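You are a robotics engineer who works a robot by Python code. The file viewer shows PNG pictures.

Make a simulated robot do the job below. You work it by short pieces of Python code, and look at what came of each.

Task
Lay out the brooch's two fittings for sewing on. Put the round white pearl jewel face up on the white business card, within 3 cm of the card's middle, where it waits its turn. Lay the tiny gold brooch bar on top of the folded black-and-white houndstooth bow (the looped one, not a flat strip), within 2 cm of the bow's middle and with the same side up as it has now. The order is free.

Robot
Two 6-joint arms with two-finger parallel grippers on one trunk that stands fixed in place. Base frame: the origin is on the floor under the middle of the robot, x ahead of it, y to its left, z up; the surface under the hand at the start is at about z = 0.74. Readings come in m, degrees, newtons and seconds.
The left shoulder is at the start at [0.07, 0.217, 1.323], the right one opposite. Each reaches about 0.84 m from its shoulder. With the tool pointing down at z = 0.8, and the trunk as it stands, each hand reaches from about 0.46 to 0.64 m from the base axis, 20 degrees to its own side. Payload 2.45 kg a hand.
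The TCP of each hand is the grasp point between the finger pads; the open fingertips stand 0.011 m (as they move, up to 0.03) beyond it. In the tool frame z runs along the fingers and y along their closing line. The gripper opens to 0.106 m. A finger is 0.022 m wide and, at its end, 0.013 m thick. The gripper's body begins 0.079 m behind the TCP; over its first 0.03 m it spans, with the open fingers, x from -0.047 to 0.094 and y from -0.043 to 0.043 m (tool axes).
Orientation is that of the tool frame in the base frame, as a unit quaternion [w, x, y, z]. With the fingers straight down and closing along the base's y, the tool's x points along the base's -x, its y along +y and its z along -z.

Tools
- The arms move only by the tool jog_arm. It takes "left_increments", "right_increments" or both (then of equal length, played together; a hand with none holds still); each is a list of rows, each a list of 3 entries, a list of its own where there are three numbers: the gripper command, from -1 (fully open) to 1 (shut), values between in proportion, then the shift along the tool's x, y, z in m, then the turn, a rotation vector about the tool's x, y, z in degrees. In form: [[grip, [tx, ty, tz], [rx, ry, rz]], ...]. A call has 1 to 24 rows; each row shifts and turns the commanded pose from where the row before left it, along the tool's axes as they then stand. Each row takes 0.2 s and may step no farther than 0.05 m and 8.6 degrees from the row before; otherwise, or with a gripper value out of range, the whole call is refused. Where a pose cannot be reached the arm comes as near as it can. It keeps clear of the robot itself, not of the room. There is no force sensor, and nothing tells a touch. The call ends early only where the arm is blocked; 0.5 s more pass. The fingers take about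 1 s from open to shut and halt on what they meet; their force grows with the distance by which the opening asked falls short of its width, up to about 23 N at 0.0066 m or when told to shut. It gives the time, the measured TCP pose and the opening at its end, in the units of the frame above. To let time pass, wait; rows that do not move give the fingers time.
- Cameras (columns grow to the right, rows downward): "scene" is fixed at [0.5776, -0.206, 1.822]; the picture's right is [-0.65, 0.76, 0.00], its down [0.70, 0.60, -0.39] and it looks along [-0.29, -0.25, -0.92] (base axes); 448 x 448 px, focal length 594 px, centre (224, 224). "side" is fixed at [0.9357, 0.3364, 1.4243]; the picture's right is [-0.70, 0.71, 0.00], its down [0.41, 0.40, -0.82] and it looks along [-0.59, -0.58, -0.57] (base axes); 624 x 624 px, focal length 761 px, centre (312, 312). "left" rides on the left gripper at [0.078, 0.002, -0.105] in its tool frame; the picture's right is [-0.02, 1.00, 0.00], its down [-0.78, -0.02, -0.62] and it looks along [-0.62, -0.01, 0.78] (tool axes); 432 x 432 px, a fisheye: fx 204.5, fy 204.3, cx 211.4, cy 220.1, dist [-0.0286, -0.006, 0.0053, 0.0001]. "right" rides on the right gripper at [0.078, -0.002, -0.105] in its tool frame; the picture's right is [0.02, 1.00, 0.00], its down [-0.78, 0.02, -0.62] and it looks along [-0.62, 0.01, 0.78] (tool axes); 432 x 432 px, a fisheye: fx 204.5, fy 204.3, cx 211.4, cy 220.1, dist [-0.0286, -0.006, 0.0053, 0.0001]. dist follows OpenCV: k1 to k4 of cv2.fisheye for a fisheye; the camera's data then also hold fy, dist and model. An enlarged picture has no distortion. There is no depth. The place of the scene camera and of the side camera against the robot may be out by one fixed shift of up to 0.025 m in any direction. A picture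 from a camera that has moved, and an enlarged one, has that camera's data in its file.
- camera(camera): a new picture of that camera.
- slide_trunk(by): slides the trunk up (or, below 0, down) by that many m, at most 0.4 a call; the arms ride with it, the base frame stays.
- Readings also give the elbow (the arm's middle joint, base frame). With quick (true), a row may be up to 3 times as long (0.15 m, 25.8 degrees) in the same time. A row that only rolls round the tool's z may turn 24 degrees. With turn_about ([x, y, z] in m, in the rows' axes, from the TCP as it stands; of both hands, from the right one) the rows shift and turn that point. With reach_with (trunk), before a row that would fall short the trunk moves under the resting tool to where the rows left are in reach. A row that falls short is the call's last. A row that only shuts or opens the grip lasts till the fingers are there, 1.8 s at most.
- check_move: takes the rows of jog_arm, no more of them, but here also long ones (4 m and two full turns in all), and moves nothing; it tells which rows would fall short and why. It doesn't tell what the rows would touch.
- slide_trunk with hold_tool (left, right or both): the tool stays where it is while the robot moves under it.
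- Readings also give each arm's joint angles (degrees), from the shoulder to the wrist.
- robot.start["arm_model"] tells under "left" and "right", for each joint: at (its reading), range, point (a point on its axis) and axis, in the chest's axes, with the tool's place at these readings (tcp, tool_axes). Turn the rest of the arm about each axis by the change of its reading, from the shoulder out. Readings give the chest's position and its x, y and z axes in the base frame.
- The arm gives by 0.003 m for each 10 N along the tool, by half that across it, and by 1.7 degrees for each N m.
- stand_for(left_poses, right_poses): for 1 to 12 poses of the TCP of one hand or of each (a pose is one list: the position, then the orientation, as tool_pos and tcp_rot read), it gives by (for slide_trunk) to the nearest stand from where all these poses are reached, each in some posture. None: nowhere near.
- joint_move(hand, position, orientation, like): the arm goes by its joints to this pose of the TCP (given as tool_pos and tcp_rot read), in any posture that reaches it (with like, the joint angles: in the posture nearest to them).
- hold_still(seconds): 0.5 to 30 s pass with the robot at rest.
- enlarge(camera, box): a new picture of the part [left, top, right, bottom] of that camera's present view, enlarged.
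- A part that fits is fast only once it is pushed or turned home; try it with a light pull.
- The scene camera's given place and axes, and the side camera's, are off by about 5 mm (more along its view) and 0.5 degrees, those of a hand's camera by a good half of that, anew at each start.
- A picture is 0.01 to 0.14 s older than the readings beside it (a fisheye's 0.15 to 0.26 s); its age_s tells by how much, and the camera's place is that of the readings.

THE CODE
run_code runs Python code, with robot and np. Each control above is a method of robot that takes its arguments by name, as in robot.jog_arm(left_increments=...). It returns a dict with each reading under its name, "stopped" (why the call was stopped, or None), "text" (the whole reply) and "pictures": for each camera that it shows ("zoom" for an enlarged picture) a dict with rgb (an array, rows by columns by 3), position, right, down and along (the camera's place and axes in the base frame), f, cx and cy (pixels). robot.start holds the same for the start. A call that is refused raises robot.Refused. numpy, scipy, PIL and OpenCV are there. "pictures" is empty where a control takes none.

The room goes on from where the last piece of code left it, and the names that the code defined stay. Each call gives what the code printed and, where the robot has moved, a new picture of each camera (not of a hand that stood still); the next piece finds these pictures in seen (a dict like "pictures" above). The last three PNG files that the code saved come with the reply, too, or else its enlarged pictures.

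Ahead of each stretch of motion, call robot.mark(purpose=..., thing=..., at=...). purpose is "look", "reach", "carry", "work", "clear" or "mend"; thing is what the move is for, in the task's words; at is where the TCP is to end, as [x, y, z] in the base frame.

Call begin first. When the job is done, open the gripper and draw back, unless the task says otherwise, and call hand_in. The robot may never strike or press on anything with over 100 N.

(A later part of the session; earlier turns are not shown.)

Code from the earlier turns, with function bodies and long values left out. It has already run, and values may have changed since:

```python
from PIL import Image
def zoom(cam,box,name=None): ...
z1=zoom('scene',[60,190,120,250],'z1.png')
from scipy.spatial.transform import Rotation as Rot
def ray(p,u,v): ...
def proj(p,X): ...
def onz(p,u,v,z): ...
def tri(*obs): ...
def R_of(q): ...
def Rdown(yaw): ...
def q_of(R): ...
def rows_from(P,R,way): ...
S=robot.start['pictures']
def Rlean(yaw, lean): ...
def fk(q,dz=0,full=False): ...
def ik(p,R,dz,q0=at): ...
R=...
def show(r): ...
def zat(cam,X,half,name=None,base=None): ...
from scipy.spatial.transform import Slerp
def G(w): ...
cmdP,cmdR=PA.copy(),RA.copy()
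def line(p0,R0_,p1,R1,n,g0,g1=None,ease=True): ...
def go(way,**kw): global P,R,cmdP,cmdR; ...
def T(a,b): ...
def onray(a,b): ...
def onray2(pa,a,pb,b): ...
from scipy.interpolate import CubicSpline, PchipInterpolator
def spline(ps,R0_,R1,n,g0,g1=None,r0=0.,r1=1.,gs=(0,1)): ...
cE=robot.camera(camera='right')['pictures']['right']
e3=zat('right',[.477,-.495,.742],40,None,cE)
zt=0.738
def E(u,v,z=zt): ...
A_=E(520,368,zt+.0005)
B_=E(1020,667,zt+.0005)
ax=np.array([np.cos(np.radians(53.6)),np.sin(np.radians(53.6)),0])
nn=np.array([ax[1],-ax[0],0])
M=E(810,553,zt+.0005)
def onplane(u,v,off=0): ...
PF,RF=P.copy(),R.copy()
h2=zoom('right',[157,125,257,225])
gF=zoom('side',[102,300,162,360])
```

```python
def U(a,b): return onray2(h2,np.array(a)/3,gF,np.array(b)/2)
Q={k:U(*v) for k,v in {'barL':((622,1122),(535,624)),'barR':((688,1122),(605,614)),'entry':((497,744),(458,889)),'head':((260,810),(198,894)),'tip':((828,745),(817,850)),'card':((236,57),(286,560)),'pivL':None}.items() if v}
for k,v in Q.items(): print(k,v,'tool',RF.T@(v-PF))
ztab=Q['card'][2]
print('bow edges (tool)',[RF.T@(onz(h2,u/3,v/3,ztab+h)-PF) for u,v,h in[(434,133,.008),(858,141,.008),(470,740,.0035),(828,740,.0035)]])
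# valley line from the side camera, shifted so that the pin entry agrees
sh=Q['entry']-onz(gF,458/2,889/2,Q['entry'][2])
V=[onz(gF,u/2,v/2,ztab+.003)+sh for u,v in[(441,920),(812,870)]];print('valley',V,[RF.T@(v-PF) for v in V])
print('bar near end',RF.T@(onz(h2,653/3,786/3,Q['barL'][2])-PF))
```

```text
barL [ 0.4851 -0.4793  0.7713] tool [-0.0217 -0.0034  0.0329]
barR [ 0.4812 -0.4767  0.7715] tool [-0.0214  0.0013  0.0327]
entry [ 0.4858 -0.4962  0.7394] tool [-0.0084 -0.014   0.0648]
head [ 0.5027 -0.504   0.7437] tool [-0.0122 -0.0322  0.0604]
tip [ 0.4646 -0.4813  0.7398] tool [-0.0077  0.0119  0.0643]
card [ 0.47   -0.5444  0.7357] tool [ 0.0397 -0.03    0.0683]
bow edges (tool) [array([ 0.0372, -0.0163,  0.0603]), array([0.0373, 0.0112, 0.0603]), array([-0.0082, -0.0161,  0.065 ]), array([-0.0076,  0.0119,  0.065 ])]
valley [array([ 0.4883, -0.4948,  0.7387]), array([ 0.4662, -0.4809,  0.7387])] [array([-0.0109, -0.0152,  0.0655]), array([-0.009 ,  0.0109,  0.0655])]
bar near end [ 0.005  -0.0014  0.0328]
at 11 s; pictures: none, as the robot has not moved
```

```python
p=cmdP+cmdR@np.array([-.0012,-.0008,0])+[0,0,-.029]
robot.mark(purpose='carry',thing='tiny gold brooch bar',at=[float(x) for x in p])
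rG=go(line(cmdP,cmdR,p,cmdR,5,1.0))
PG,RG=P.copy(),R.copy()
h3=zoom('right',[157,140,257,240])
Image.fromarray(h3['rgb']).resize((1296,1296),Image.BICUBIC).save('h3.png')
gG=zoom('side',[102,300,162,360]);Image.fromarray(gG['rgb']).resize((1248,1248),Image.BICUBIC).save('gG.png')
```

```text
stopped None
time_s 12.7
right_tool_pos [0.4715, -0.4918, 0.7742]
right_tcp_rot [0.002, -0.449, 0.893, 0.001]
right_width 0.005
right_joint angles [14.4, 42.3, 0.0, 75.1, 40.9, -93.0, -63.4]
chest position [0.0039, -0.0002, 1.2026]
cmd [ 0.4749 -0.492   0.774 ] err [-0.0034  0.0002  0.0002] [ 0.2057 -0.153  -0.2135]
at 13 s; pictures: scene, right, side, h3.png, gG.png
```

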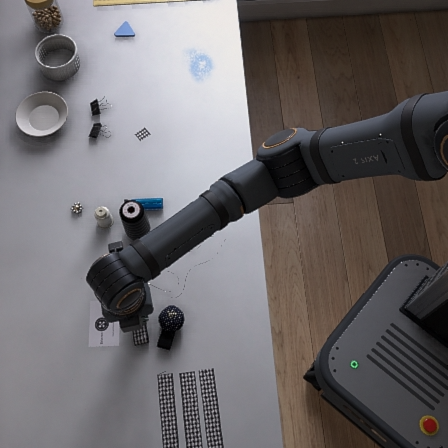

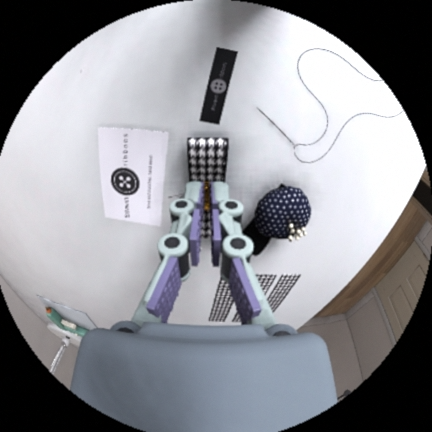

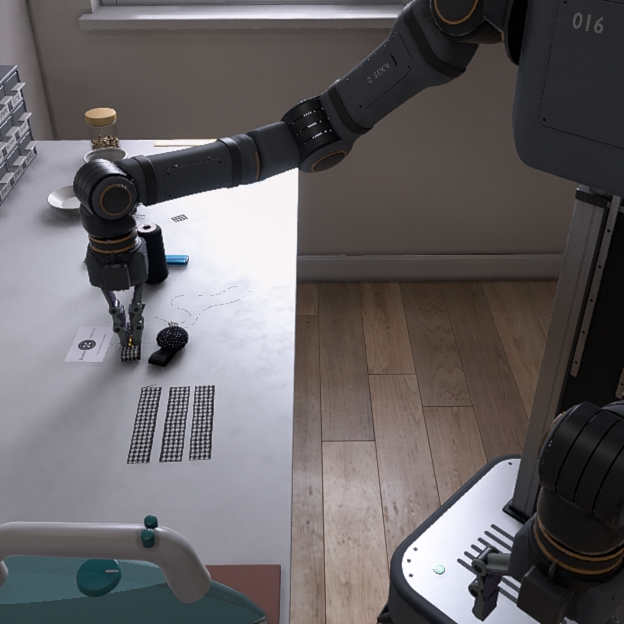

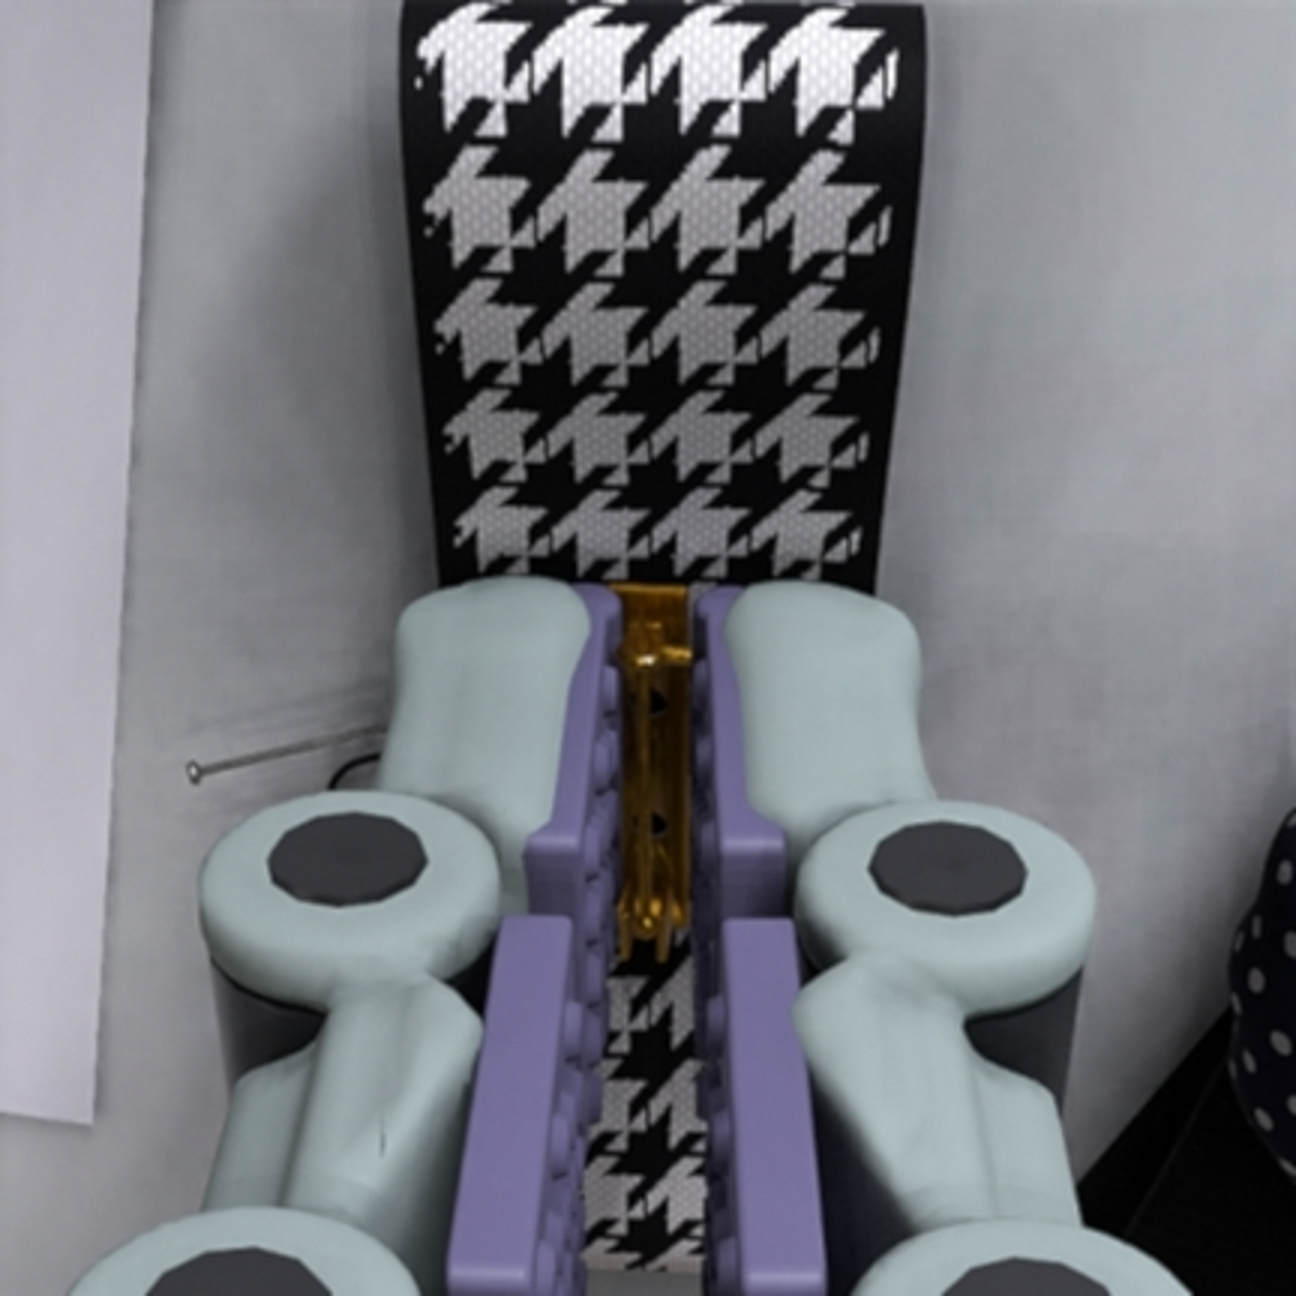

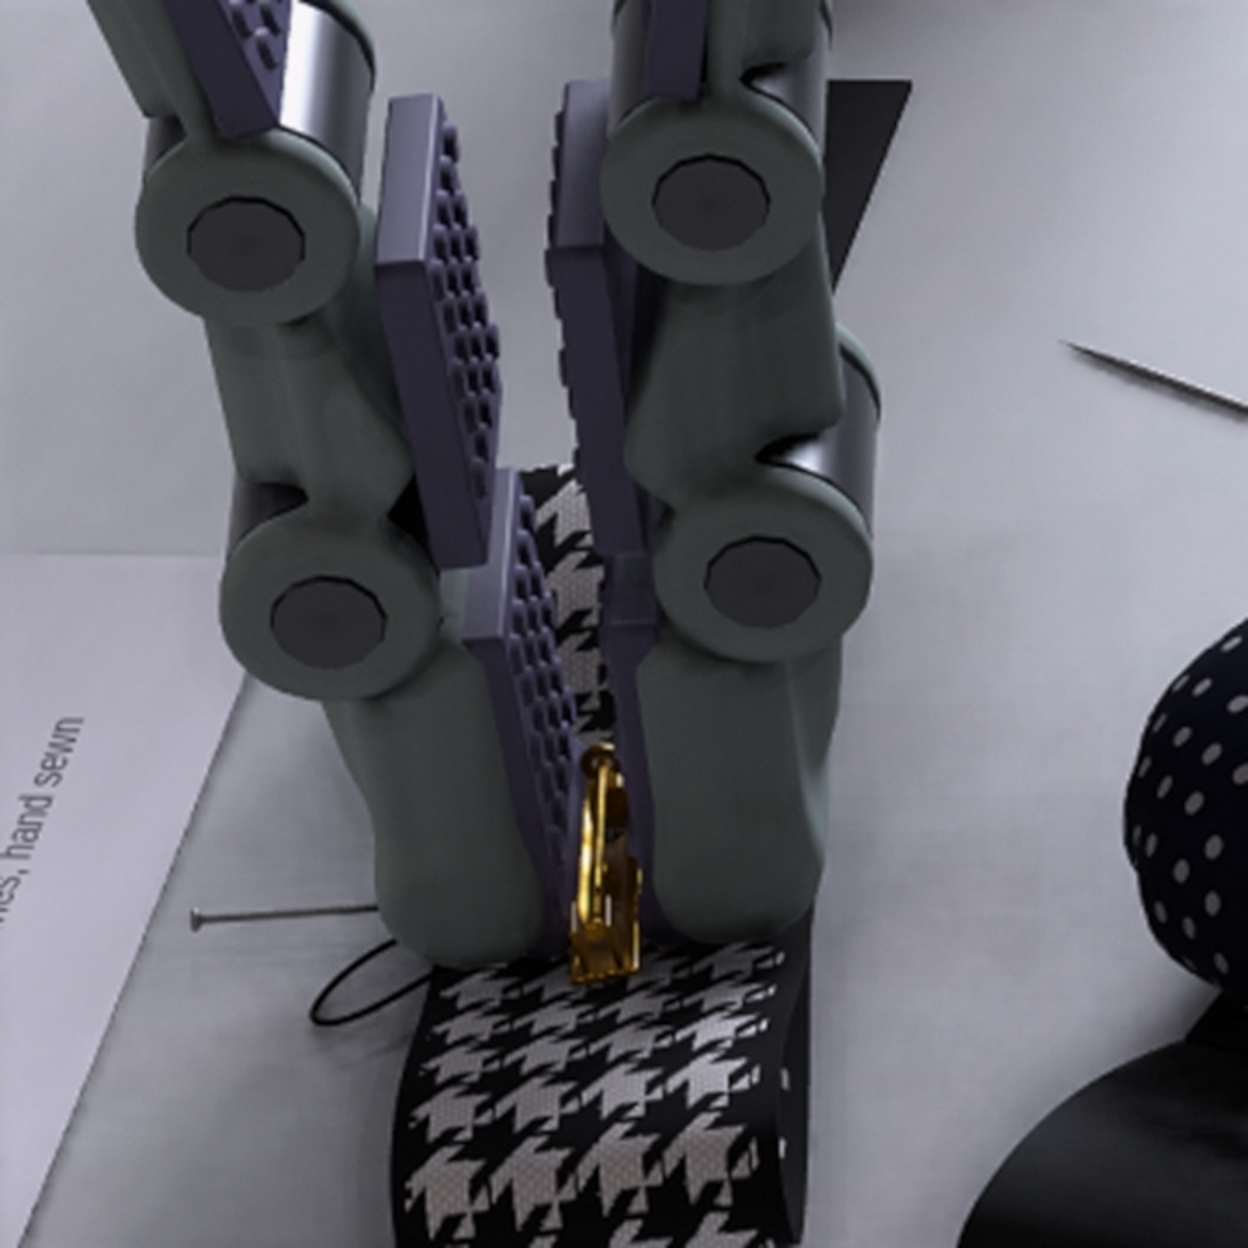

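```python
def U(a,b): return onray2(h3,np.array(a)/3,gG,np.array(b)/2)
Q2={k:U(*v) for k,v in {'barL':((620,930),(572,982)),'barR':((690,930),(640,973)),'head':((194,772),(196,918))}.items()}
for k,v in Q2.items(): print(k,v,v-Q[k])
print('above table mm',(Q2['barL'][2]-ztab)*1000)
```

```text
barL [ 0.4895 -0.4783  0.7426] [ 0.0044  0.001  -0.0287]
barR [ 0.4855 -0.4756  0.7427] [ 0.0043  0.0011 -0.0288]
head [ 0.5048 -0.5047  0.7424] [ 0.0021 -0.0007 -0.0013]
above table mm 6.944375620048349
at 13 s; pictures: none, as the robot has not moved
```

```python
robot.mark(purpose='clear',thing='tiny gold brooch bar',at=[.475,-.494,.83])
p0=cmdP.copy()
way=[(G(.004),p0,cmdR),(G(.008),p0,cmdR),(G(.012),p0+[0,0,.0003],cmdR),(G(.015),p0+[0,0,.0006],cmdR),(G(.016),p0+[0,0,.002],cmdR),(G(.016),p0+[0,0,.008],cmdR),(G(.018),p0+[0,0,.022],cmdR),(G(.022),p0+[0,-.001,.042],cmdR),(G(.026),p0+[0,-.003,.056],cmdR)]
rH=go(way)
h4=zoom('right',[167,115,247,195],'h4.png')
gH=zoom('side',[102,310,162,370],'gH.png')
```

```text
stopped None
time_s 15.9
right_tool_pos [0.4724, -0.4977, 0.8307]
right_tcp_rot [0.001, -0.451, 0.893, 0.001]
right_width 0.0259
right_joint angles [15.8, 47.6, 0.0, 80.7, 46.2, -99.2, -60.4]
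chest position [0.0027, -0.0011, 1.203]
cmd [ 0.4749 -0.495   0.83  ] err [-0.0025 -0.0027  0.0007] [ 0.1539 -0.0506 -0.0089]
at 16 s; pictures: scene, right, side, h4.png, gH.png
```

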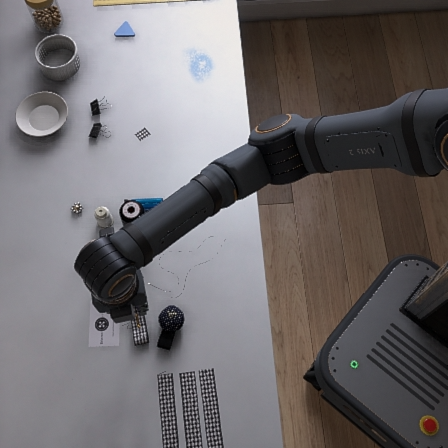

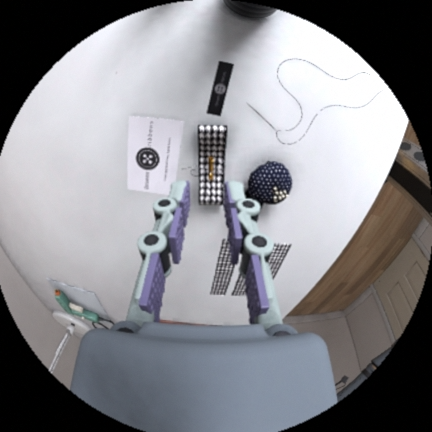

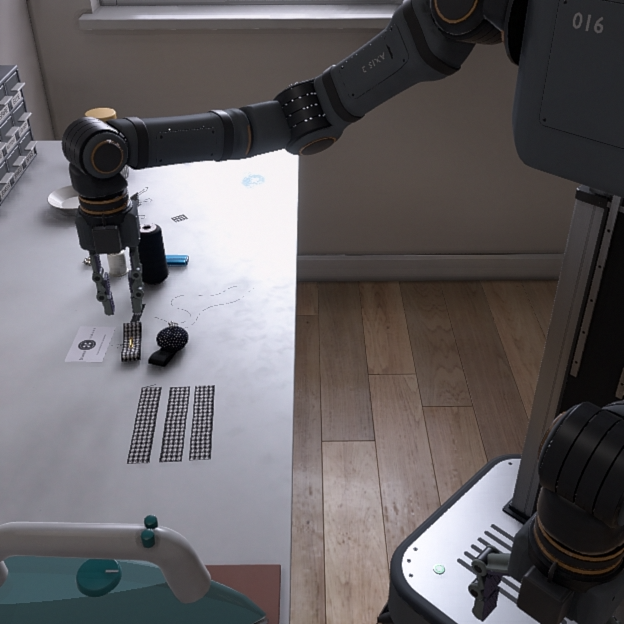

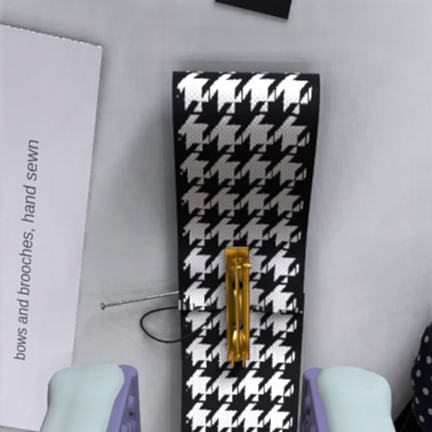

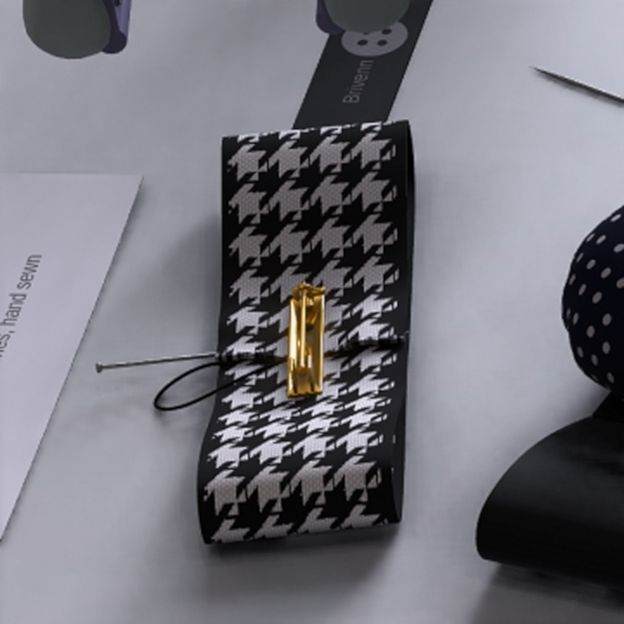

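```python
pe=[(117,104),(140,101),(154,119),(155,142),(148,160),(128,169),(107,160),(93,142),(96,118)]
X=np.array([onz(z1,u,v,.739) for u,v in pe]);c=X.mean(0)
print(c,np.degrees(np.arctan2(X[:,1]-c[1],X[:,0]-c[0])).round(0),np.linalg.norm(X-c,axis=1))
RJ=Rlean(110,10);J=np.array([.3885,-.747,.742]);TJ=J-.026*RJ[:,2];print(TJ)
way=spline([cmdP,[.468,-.54,.872],[.44,-.64,.895],[TJ[0],TJ[1],.895]],cmdR,RJ,11,G(.026),G(.038),gs=(.2,.8))
print(robot.check_move(right_increments=rows_from(cmdP,cmdR,way))['text'])
q=np.array(rH['right_joint angles'])
for g,p,Rr in way[1::3]: q,e=ik(p,Rr,-.12,q);print(q.round(0),round(e,4))
for p in([TJ[0],TJ[1],.815],TJ,[.44,-.68,.83],[.515,-.535,.80],[.515,-.535,.768]): q,e=ik(np.array(p),RJ,-.2,q);print(q.round(0),round(e,4))
```

```text
[ 0.3986 -0.7465  0.739 ] [-119. -154.  165.  116.   82.   48.    9.  -36.  -79.] [0.0097 0.0104 0.0084 0.0081 0.0098 0.0101 0.0086 0.009  0.01  ]
[ 0.387  -0.7428  0.7676]
every row is in reach
[  19.   50.    0.   79.   46. -101.  -71.] 0.0
[ 20.  59.   0.  72.  50. -98. -95.] 0.0
[  19.   66.    0.   60.   54.  -90. -125.] 0.0
[  18.   70.    0.   51.   58.  -83. -146.] 0.0
[  18.   70.    0.   51.   58.  -83. -146.] 0.0
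[  20.   64.    0.   45.   53.  -79. -149.] 0.0
[  23.   64.    0.   61.   50.  -91. -136.] 0.0
[  27.   44.    0.   75.   31. -101. -123.] 0.0
[  26.   42.    0.   72.   29.  -97. -123.] 0.0
at 16 s; pictures: scene, side
```

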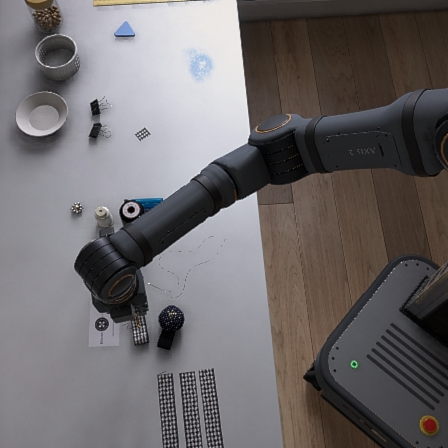

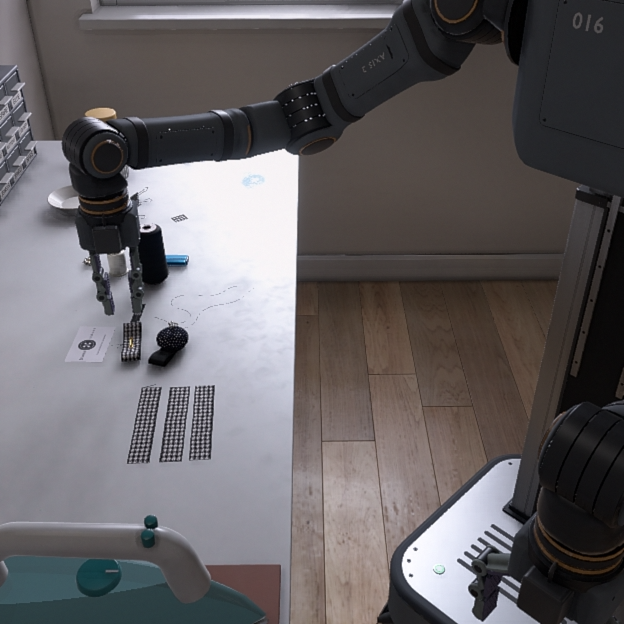

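```python
RJ=Rlean(116,10);TJ=J-.026*RJ[:,2]
robot.mark(purpose='reach',thing='round white pearl jewel',at=[float(x) for x in TJ])
way=spline([cmdP,[.468,-.54,.872],[.44,-.64,.895],[TJ[0],TJ[1],.895]],cmdR,RJ,11,G(.026),G(.038),gs=(.2,.8))
rI=go(way)
PI,RI=P.copy(),R.copy()
cI=robot.camera(camera='right')['pictures']['right']
i1=zat('right',J,22,None,cI);Image.fromarray(i1['rgb']).resize((864,864),Image.BICUBIC).save('i1.png')
```

```text
stopped None
time_s 19.5
right_tool_pos [0.3838, -0.7445, 0.8951]
right_tcp_rot [0.046, 0.845, -0.528, 0.074]
right_width 0.0377
right_joint angles [10.6, 73.7, 0.0, 53.8, 65.6, -80.2, -150.1]
chest position [0.0032, -0.0017, 1.2025]
cmd [ 0.3865 -0.7429  0.895 ] err [-0.0027 -0.0016  0.0001] [ 0.0144 -0.0187  0.0034]
at 20 s; pictures: scene, right, side, i1.png
```

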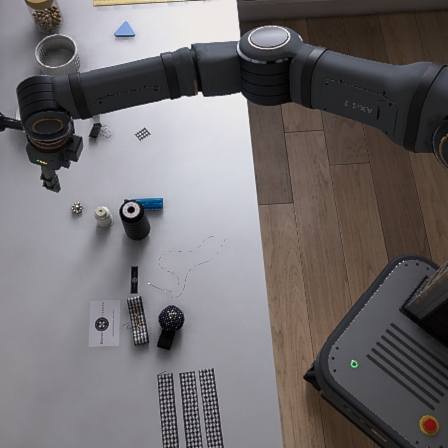

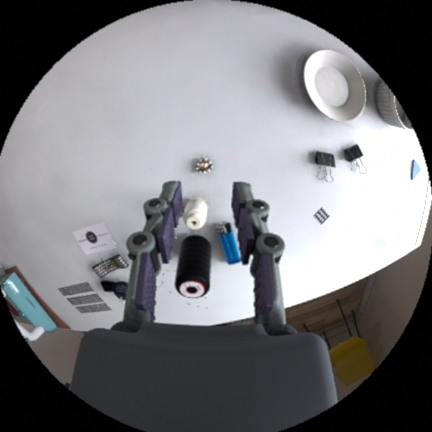

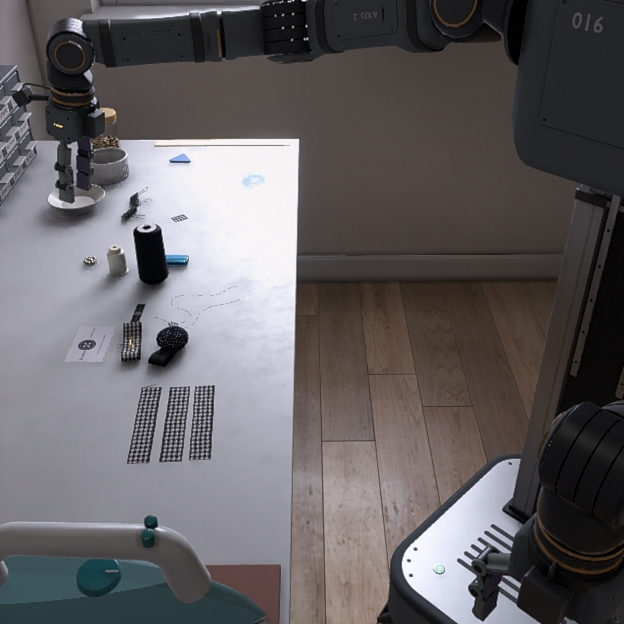

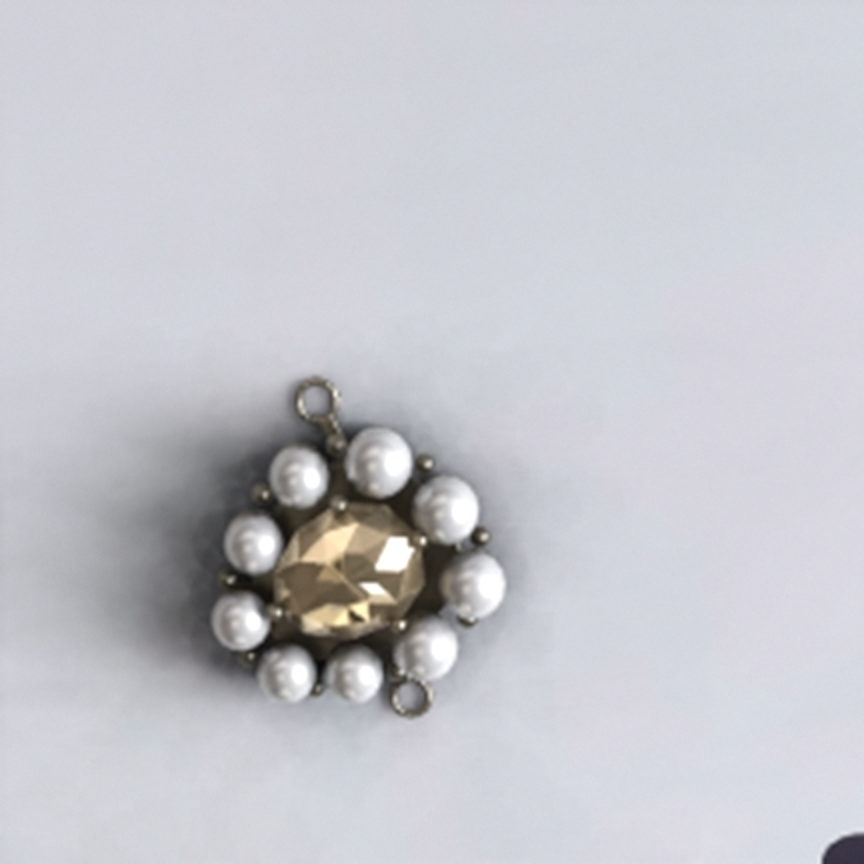

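```python
print('jewel',onz(i1,357/2,572/2,.742),'white top',onz(cI,193.5,222,.787))
rJ=robot.slide_trunk(by=-0.08);show(rJ)
cmdP=cmdP+[0,0,-.08]
PJ=np.array(rJ['right_tool_pos']);RJm=R_of(rJ['right_tcp_rot'])
j1=zoom('right',[160,145,250,235]);Image.fromarray(j1['rgb']).resize((1296,1296),Image.BICUBIC).save('j1.png')
gJ=zoom('side',[55,210,135,290]);Image.fromarray(gJ['rgb']).resize((1248,1248),Image.BICUBIC).save('gJ.png')
```

```text
jewel [ 0.3899 -0.7351  0.742 ] white top [ 0.3736 -0.6746  0.787 ]
stopped None
time_s 21.1
right_tool_pos [0.3832, -0.7426, 0.8166]
right_tcp_rot [0.046, 0.845, -0.528, 0.074]
right_width 0.0377
right_joint angles [10.5, 73.8, 0.0, 53.9, 65.7, -80.2, -149.9]
chest position [0.0031, -0.0014, 1.1224]
at 21 s; pictures: scene, right, left, side, j1.png, gJ.png
```

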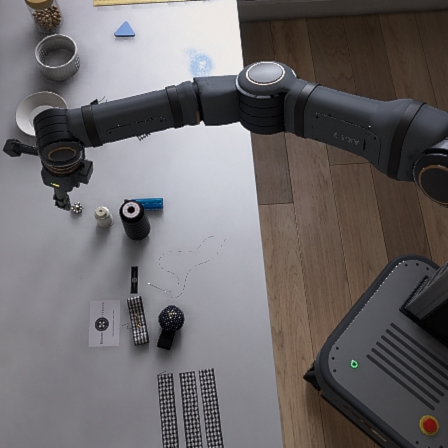

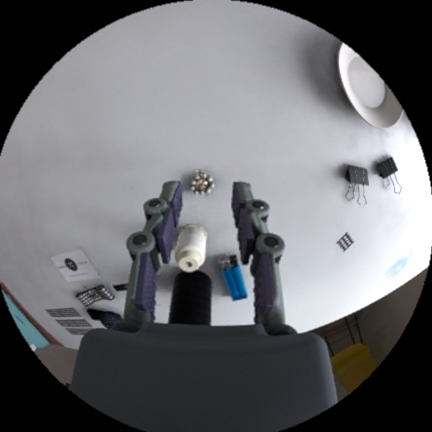

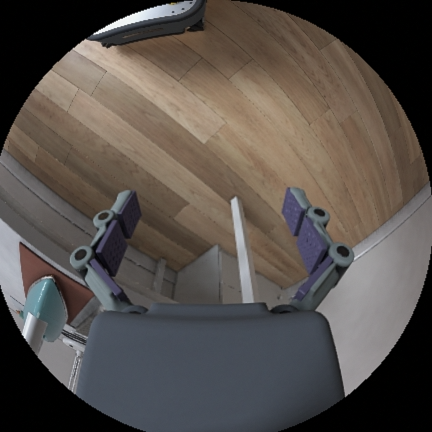

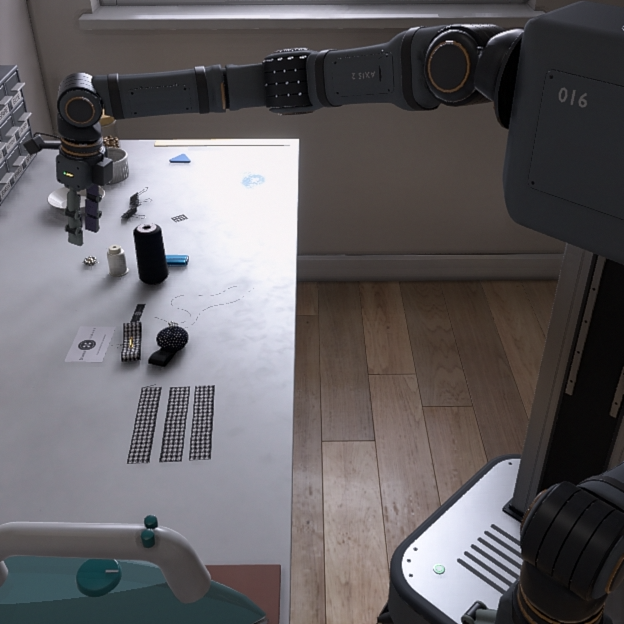

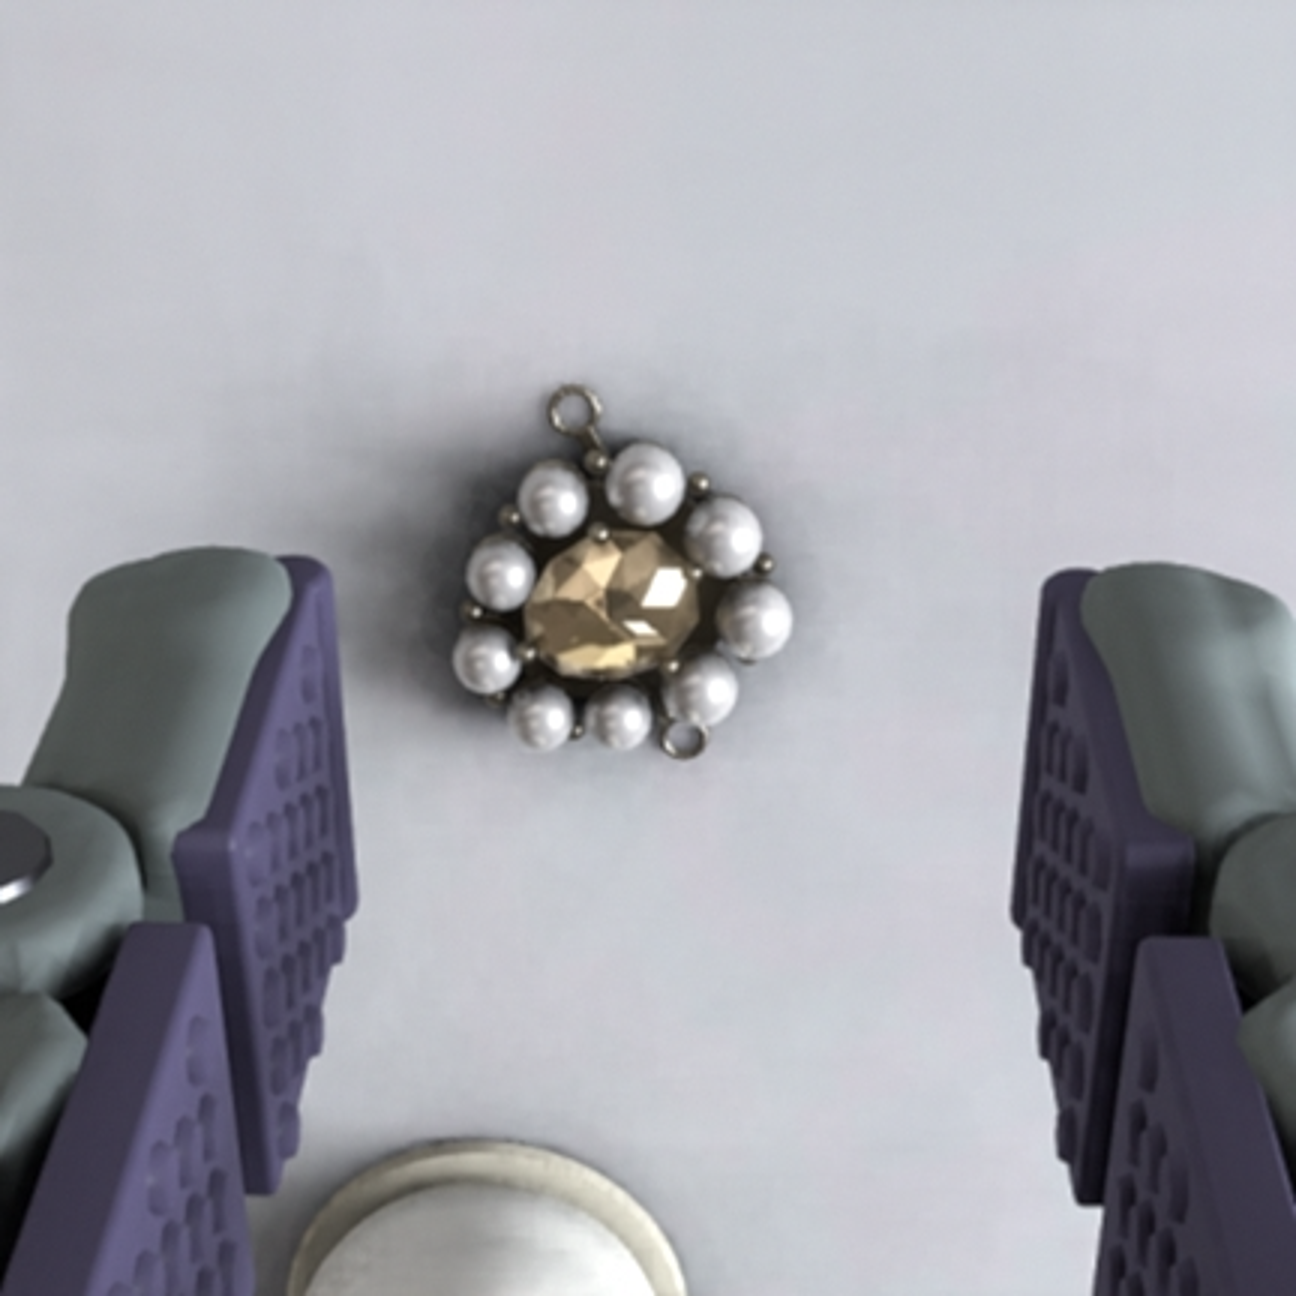

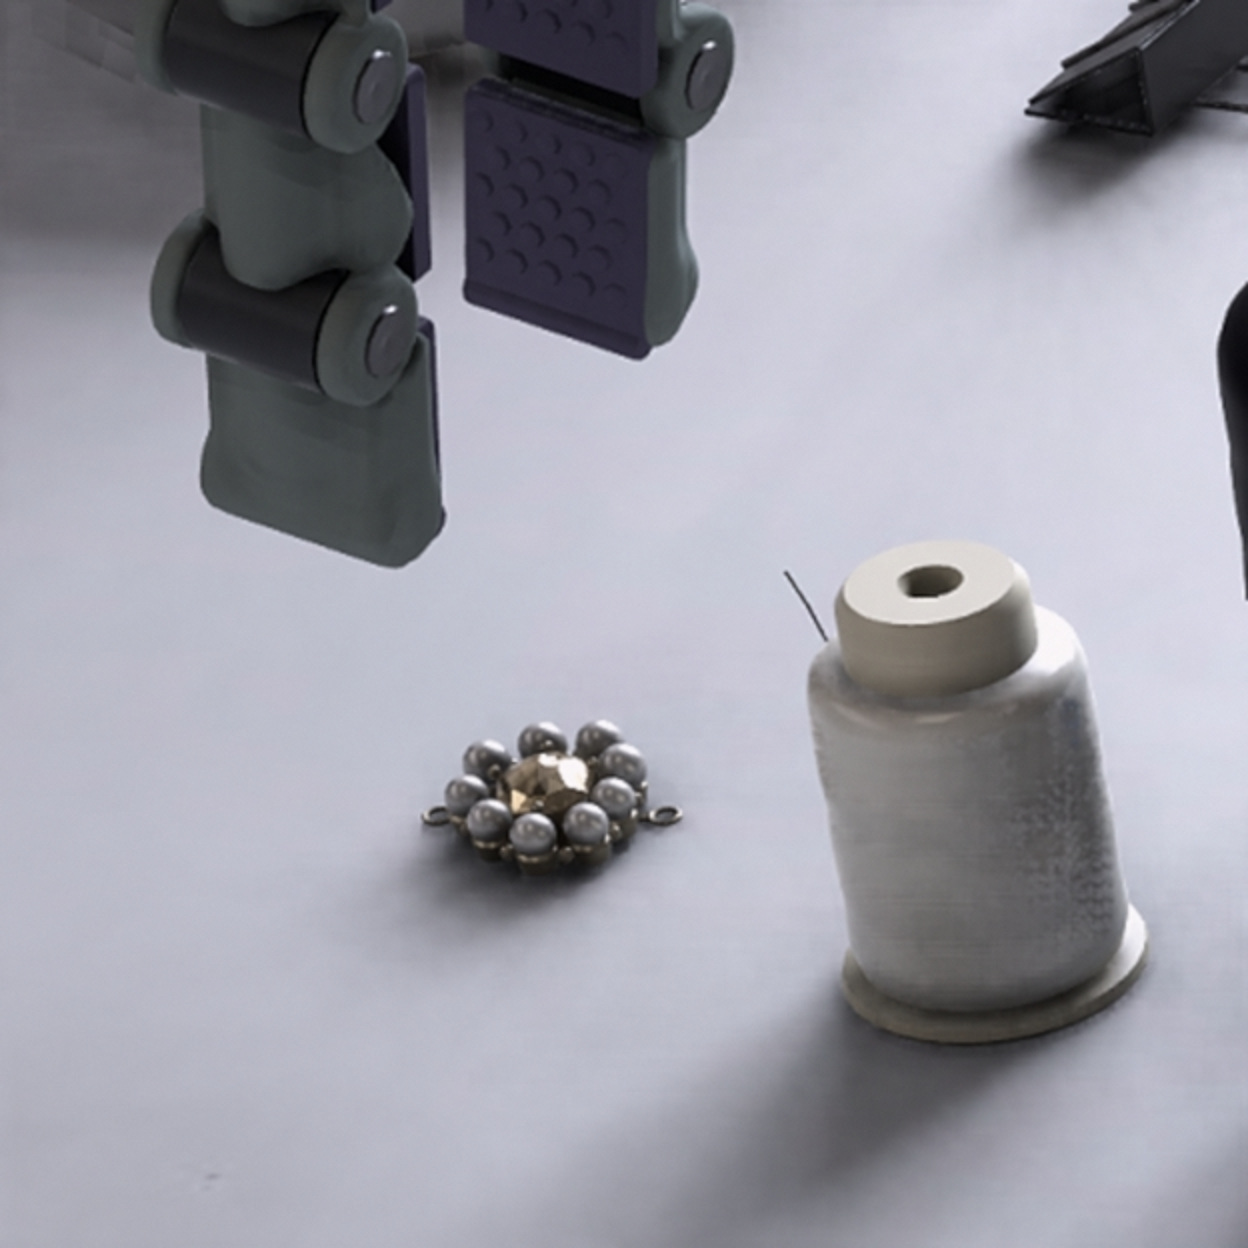

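```python
def U(a,b): return onray2(j1,np.array(a)/3,gJ,np.array(b)/2)
K={'ring out':((574,410),(437,816)),'ring in':((684,739),(665,815)),
'p1':((552,498),(466,796)),'p2':((645,484),(487,762)),'p3':((724,536),(542,744)),'p4':((755,621),(598,741)),'p5':((701,691),(623,766)),'p6':((618,717),(613,798)),'p7':((541,717),(586,823)),'p8':((487,659),(533,833)),'p9':((502,572),(490,820)),
'padR out':((1045,580),(466,298)),'padR in':((1014,920),(640,356)),'padL in':((355,912),(443,520))}
W={k:U(*v) for k,v in K.items()}
Ry=Rdown(116)
for k,v in W.items(): print(k,v,(Ry.T@(v-PJ)*1000).round(1),tri((j1,*(np.array(K[k][0])/3)),(gJ,*(np.array(K[k][1])/2)))[1])
print('2-view',tri((i1,317/2,399/2),(j1,574/3,410/3)),tri((i1,411/2,696/2),(j1,684/3,739/3)),tri((i1,474/2,585/2),(j1,755/3,621/3)))
pc=np.mean([W['p%d'%i] for i in range(1,10)],0);print('pearl centre',pc,(Ry.T@(pc-PJ)*1000).round(1))
# pad corners from the hand camera alone
for n,pp in[('L out',(328,568)),('L in',(355,912)),('R out',(1045,580)),('R in',(1014,920))]:
    o,d=ray(j1,pp[0]/3,pp[1]/3);ot=RJm.T@(o-PJ);dt=RJm.T@d
    for zt_ in(.027,.031):
        Xt=ot+dt*(zt_-ot[2])/dt[2];print(n,zt_,Xt,(Ry.T@(RJm@Xt)*1000).round(1))
```

```text
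ring out [ 0.3968 -0.7451  0.7383] [  8.2 -11.1  78.3] [0.0037, 0.0037]
ring in [ 0.3787 -0.7268  0.7395] [-16.2  -2.9  77.1] [0.0039, 0.0039]
p1 [ 0.3957 -0.7399  0.7427] [  3.  -12.5  73.9] [0.0036, 0.0036]
p2 [ 0.3904 -0.744   0.7433] [ 4.4 -5.8 73.3] [0.0037, 0.0037]
p3 [ 0.3837 -0.7432  0.7435] [ 0.8 -0.2 73.1] [0.0037, 0.0037]
p4 [ 0.379  -0.7388  0.7441] [-5.3  2.1 72.5] [0.0039, 0.0039]
p5 [ 0.38   -0.7322  0.744 ] [-10.7  -1.7  72.6] [0.0038, 0.0038]
p6 [ 0.3845 -0.7275  0.7436] [-13.   -7.7  73. ] [0.0038, 0.0038]
p7 [ 0.3895 -0.7249  0.7434] [-13.2 -13.4  73.2] [0.0038, 0.0038]
p8 [ 0.3949 -0.7271  0.7433] [ -8.8 -17.3  73.3] [0.0037, 0.0037]
p9 [ 0.3966 -0.7334  0.7428] [ -2.4 -16.1  73.8] [0.0037, 0.0037]
padR out [ 0.3733 -0.7616  0.7898] [12.7 17.2 26.8] [0.0038, 0.0038]
padR in [ 0.3638 -0.7422  0.7871] [-8.8 17.2 29.5] [0.004, 0.004]
padL in [ 0.3985 -0.7246  0.7862] [ -9.5 -21.7  30.4] [0.0042, 0.0042]
2-view (array([ 0.3985, -0.748 ,  0.7506]), [0.001, 0.001]) (array([ 0.3815, -0.7307,  0.7519]), [0.0009, 0.0009]) (array([ 0.3817, -0.7422,  0.757 ]), [0.0008, 0.0008])
pearl centre [ 0.3882 -0.7345  0.7434] [-5.  -8.1 73.2]
L out 0.027 [ 0.0086 -0.0214  0.027 ] [ 13.1 -21.4  25.1]
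L out 0.031 [ 0.0065 -0.0221  0.031 ] [ 11.8 -22.1  29.4]
L in 0.027 [-0.0137 -0.0215  0.027 ] [ -8.9 -21.5  29. ]
L in 0.031 [-0.0165 -0.0221  0.031 ] [-10.9 -22.1  33.4]
R out 0.027 [0.0087 0.017  0.027 ] [13.3 17.  25.1]
R out 0.031 [0.0066 0.0175 0.031 ] [11.9 17.5 29.4]
R in 0.027 [-0.0135  0.0172  0.027 ] [-8.6 17.2 28.9]
R in 0.031 [-0.0162  0.0177  0.031 ] [-10.6  17.7  33.4]
at 21 s; pictures: none, as the robot has not moved
```

```python
tip=cmdP+.03*cmdR[:,2]
RJ2=Rlean(116,7)
tipT=tip+Ry@np.array([-.0068,-.0053,0])+[0,0,-.0472]
pT=tipT-.03*RJ2[:,2];print(pT)
way=spline([cmdP,[*(cmdP[:2]*.25+pT[:2]*.75),cmdP[2]-.018],pT+[0,0,.014],pT],cmdR,RJ2,6,G(.038),r1=.7)
ck=robot.check_move(right_increments=rows_from(cmdP,cmdR,way))['text'];print(ck)
if ck.startswith('every row'):
    robot.mark(purpose='reach',thing='round white pearl jewel',at=[float(x) for x in pT])
    rK=go(way);PK,RK=P.copy(),R.copy()
    k1=zoom('right',[160,145,250,235]);Image.fromarray(k1['rgb']).resize((1296,1296),Image.BICUBIC).save('k1.png')
    gK=zoom('side',[55,210,135,290]);Image.fromarray(gK['rgb']).resize((1248,1248),Image.BICUBIC).save('gK.png')
```

```text
[ 0.389  -0.7359  0.768 ]
every row is in reach
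stopped None
time_s 22.8
right_tool_pos [0.3843, -0.7358, 0.7707]
right_tcp_rot [0.033, 0.846, -0.529, 0.052]
right_width 0.0377
right_joint angles [19.2, 65.4, 0.0, 45.8, 56.3, -81.2, -155.1]
chest position [0.0031, -0.001, 1.1225]
cmd [ 0.389  -0.7359  0.768 ] err [-0.0047  0.0001  0.0027] [-0.0781  0.0142 -0.038 ]
at 23 s; pictures: scene, right, side, k1.png, gK.png
```

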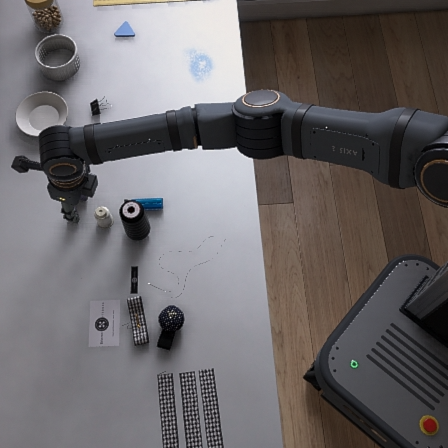

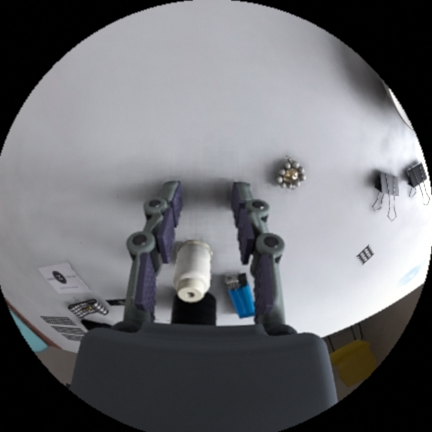

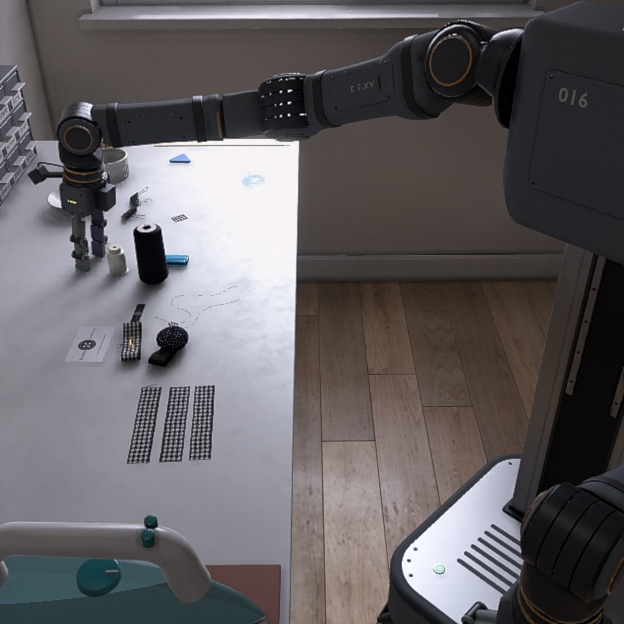

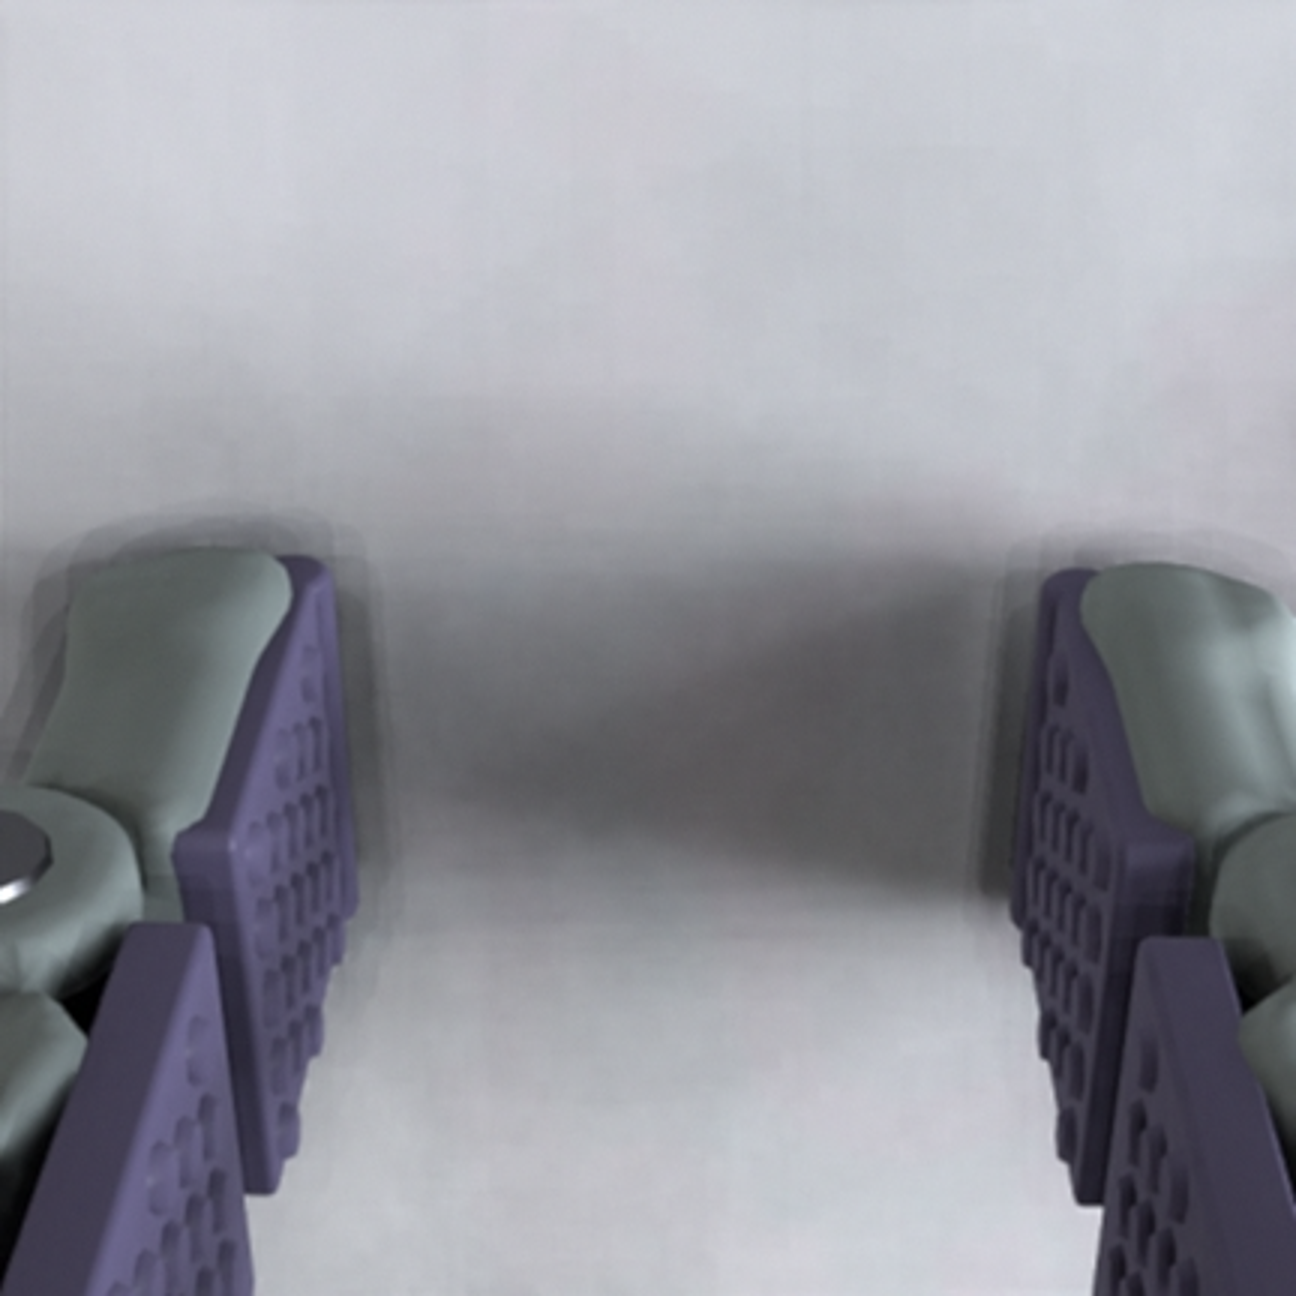

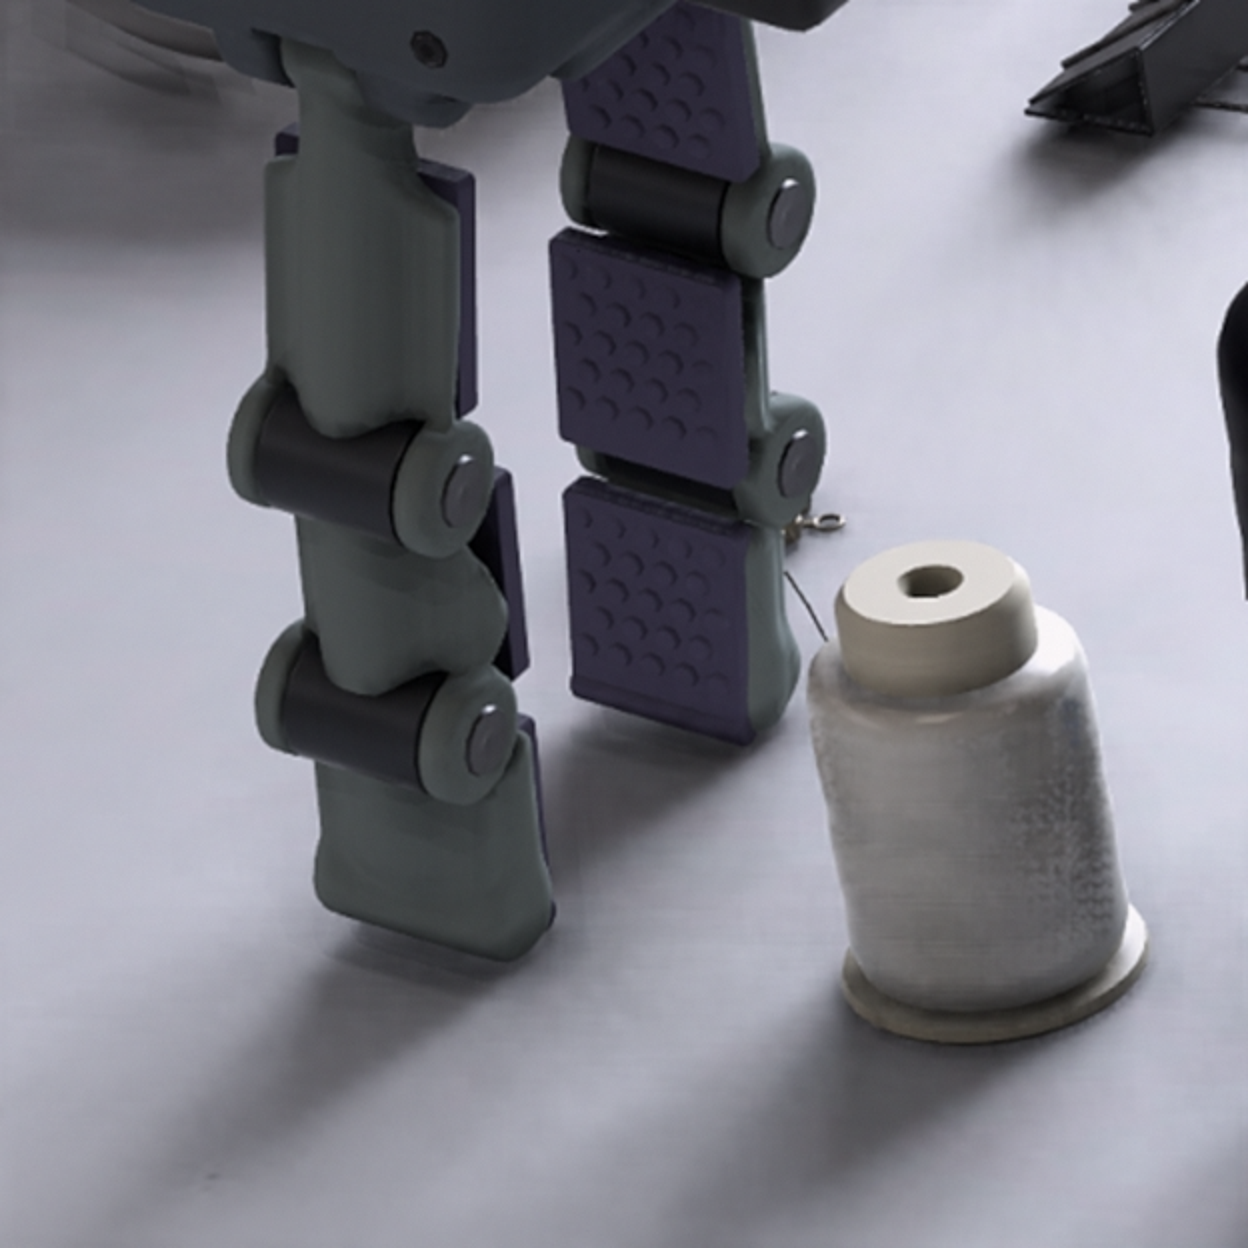

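```python
cK=robot.camera(camera='right')['pictures']['right']
k2=zoom('right',[262,146,318,202]);Image.fromarray(k2['rgb']).resize((864,864),Image.BICUBIC).save('k2.png')
k3=zoom('scene',[30,130,130,230],'k3.png')
print(onz(k2,216,216,.7434))
k4=zoom('right',[150,130,400,380]);Image.fromarray(k4['rgb']).resize((864,864),Image.BICUBIC).save('k4.png')
```

```text
[ 0.3396 -0.7829  0.7434]
at 23 s; pictures: k2.png, k3.png, k4.png
```

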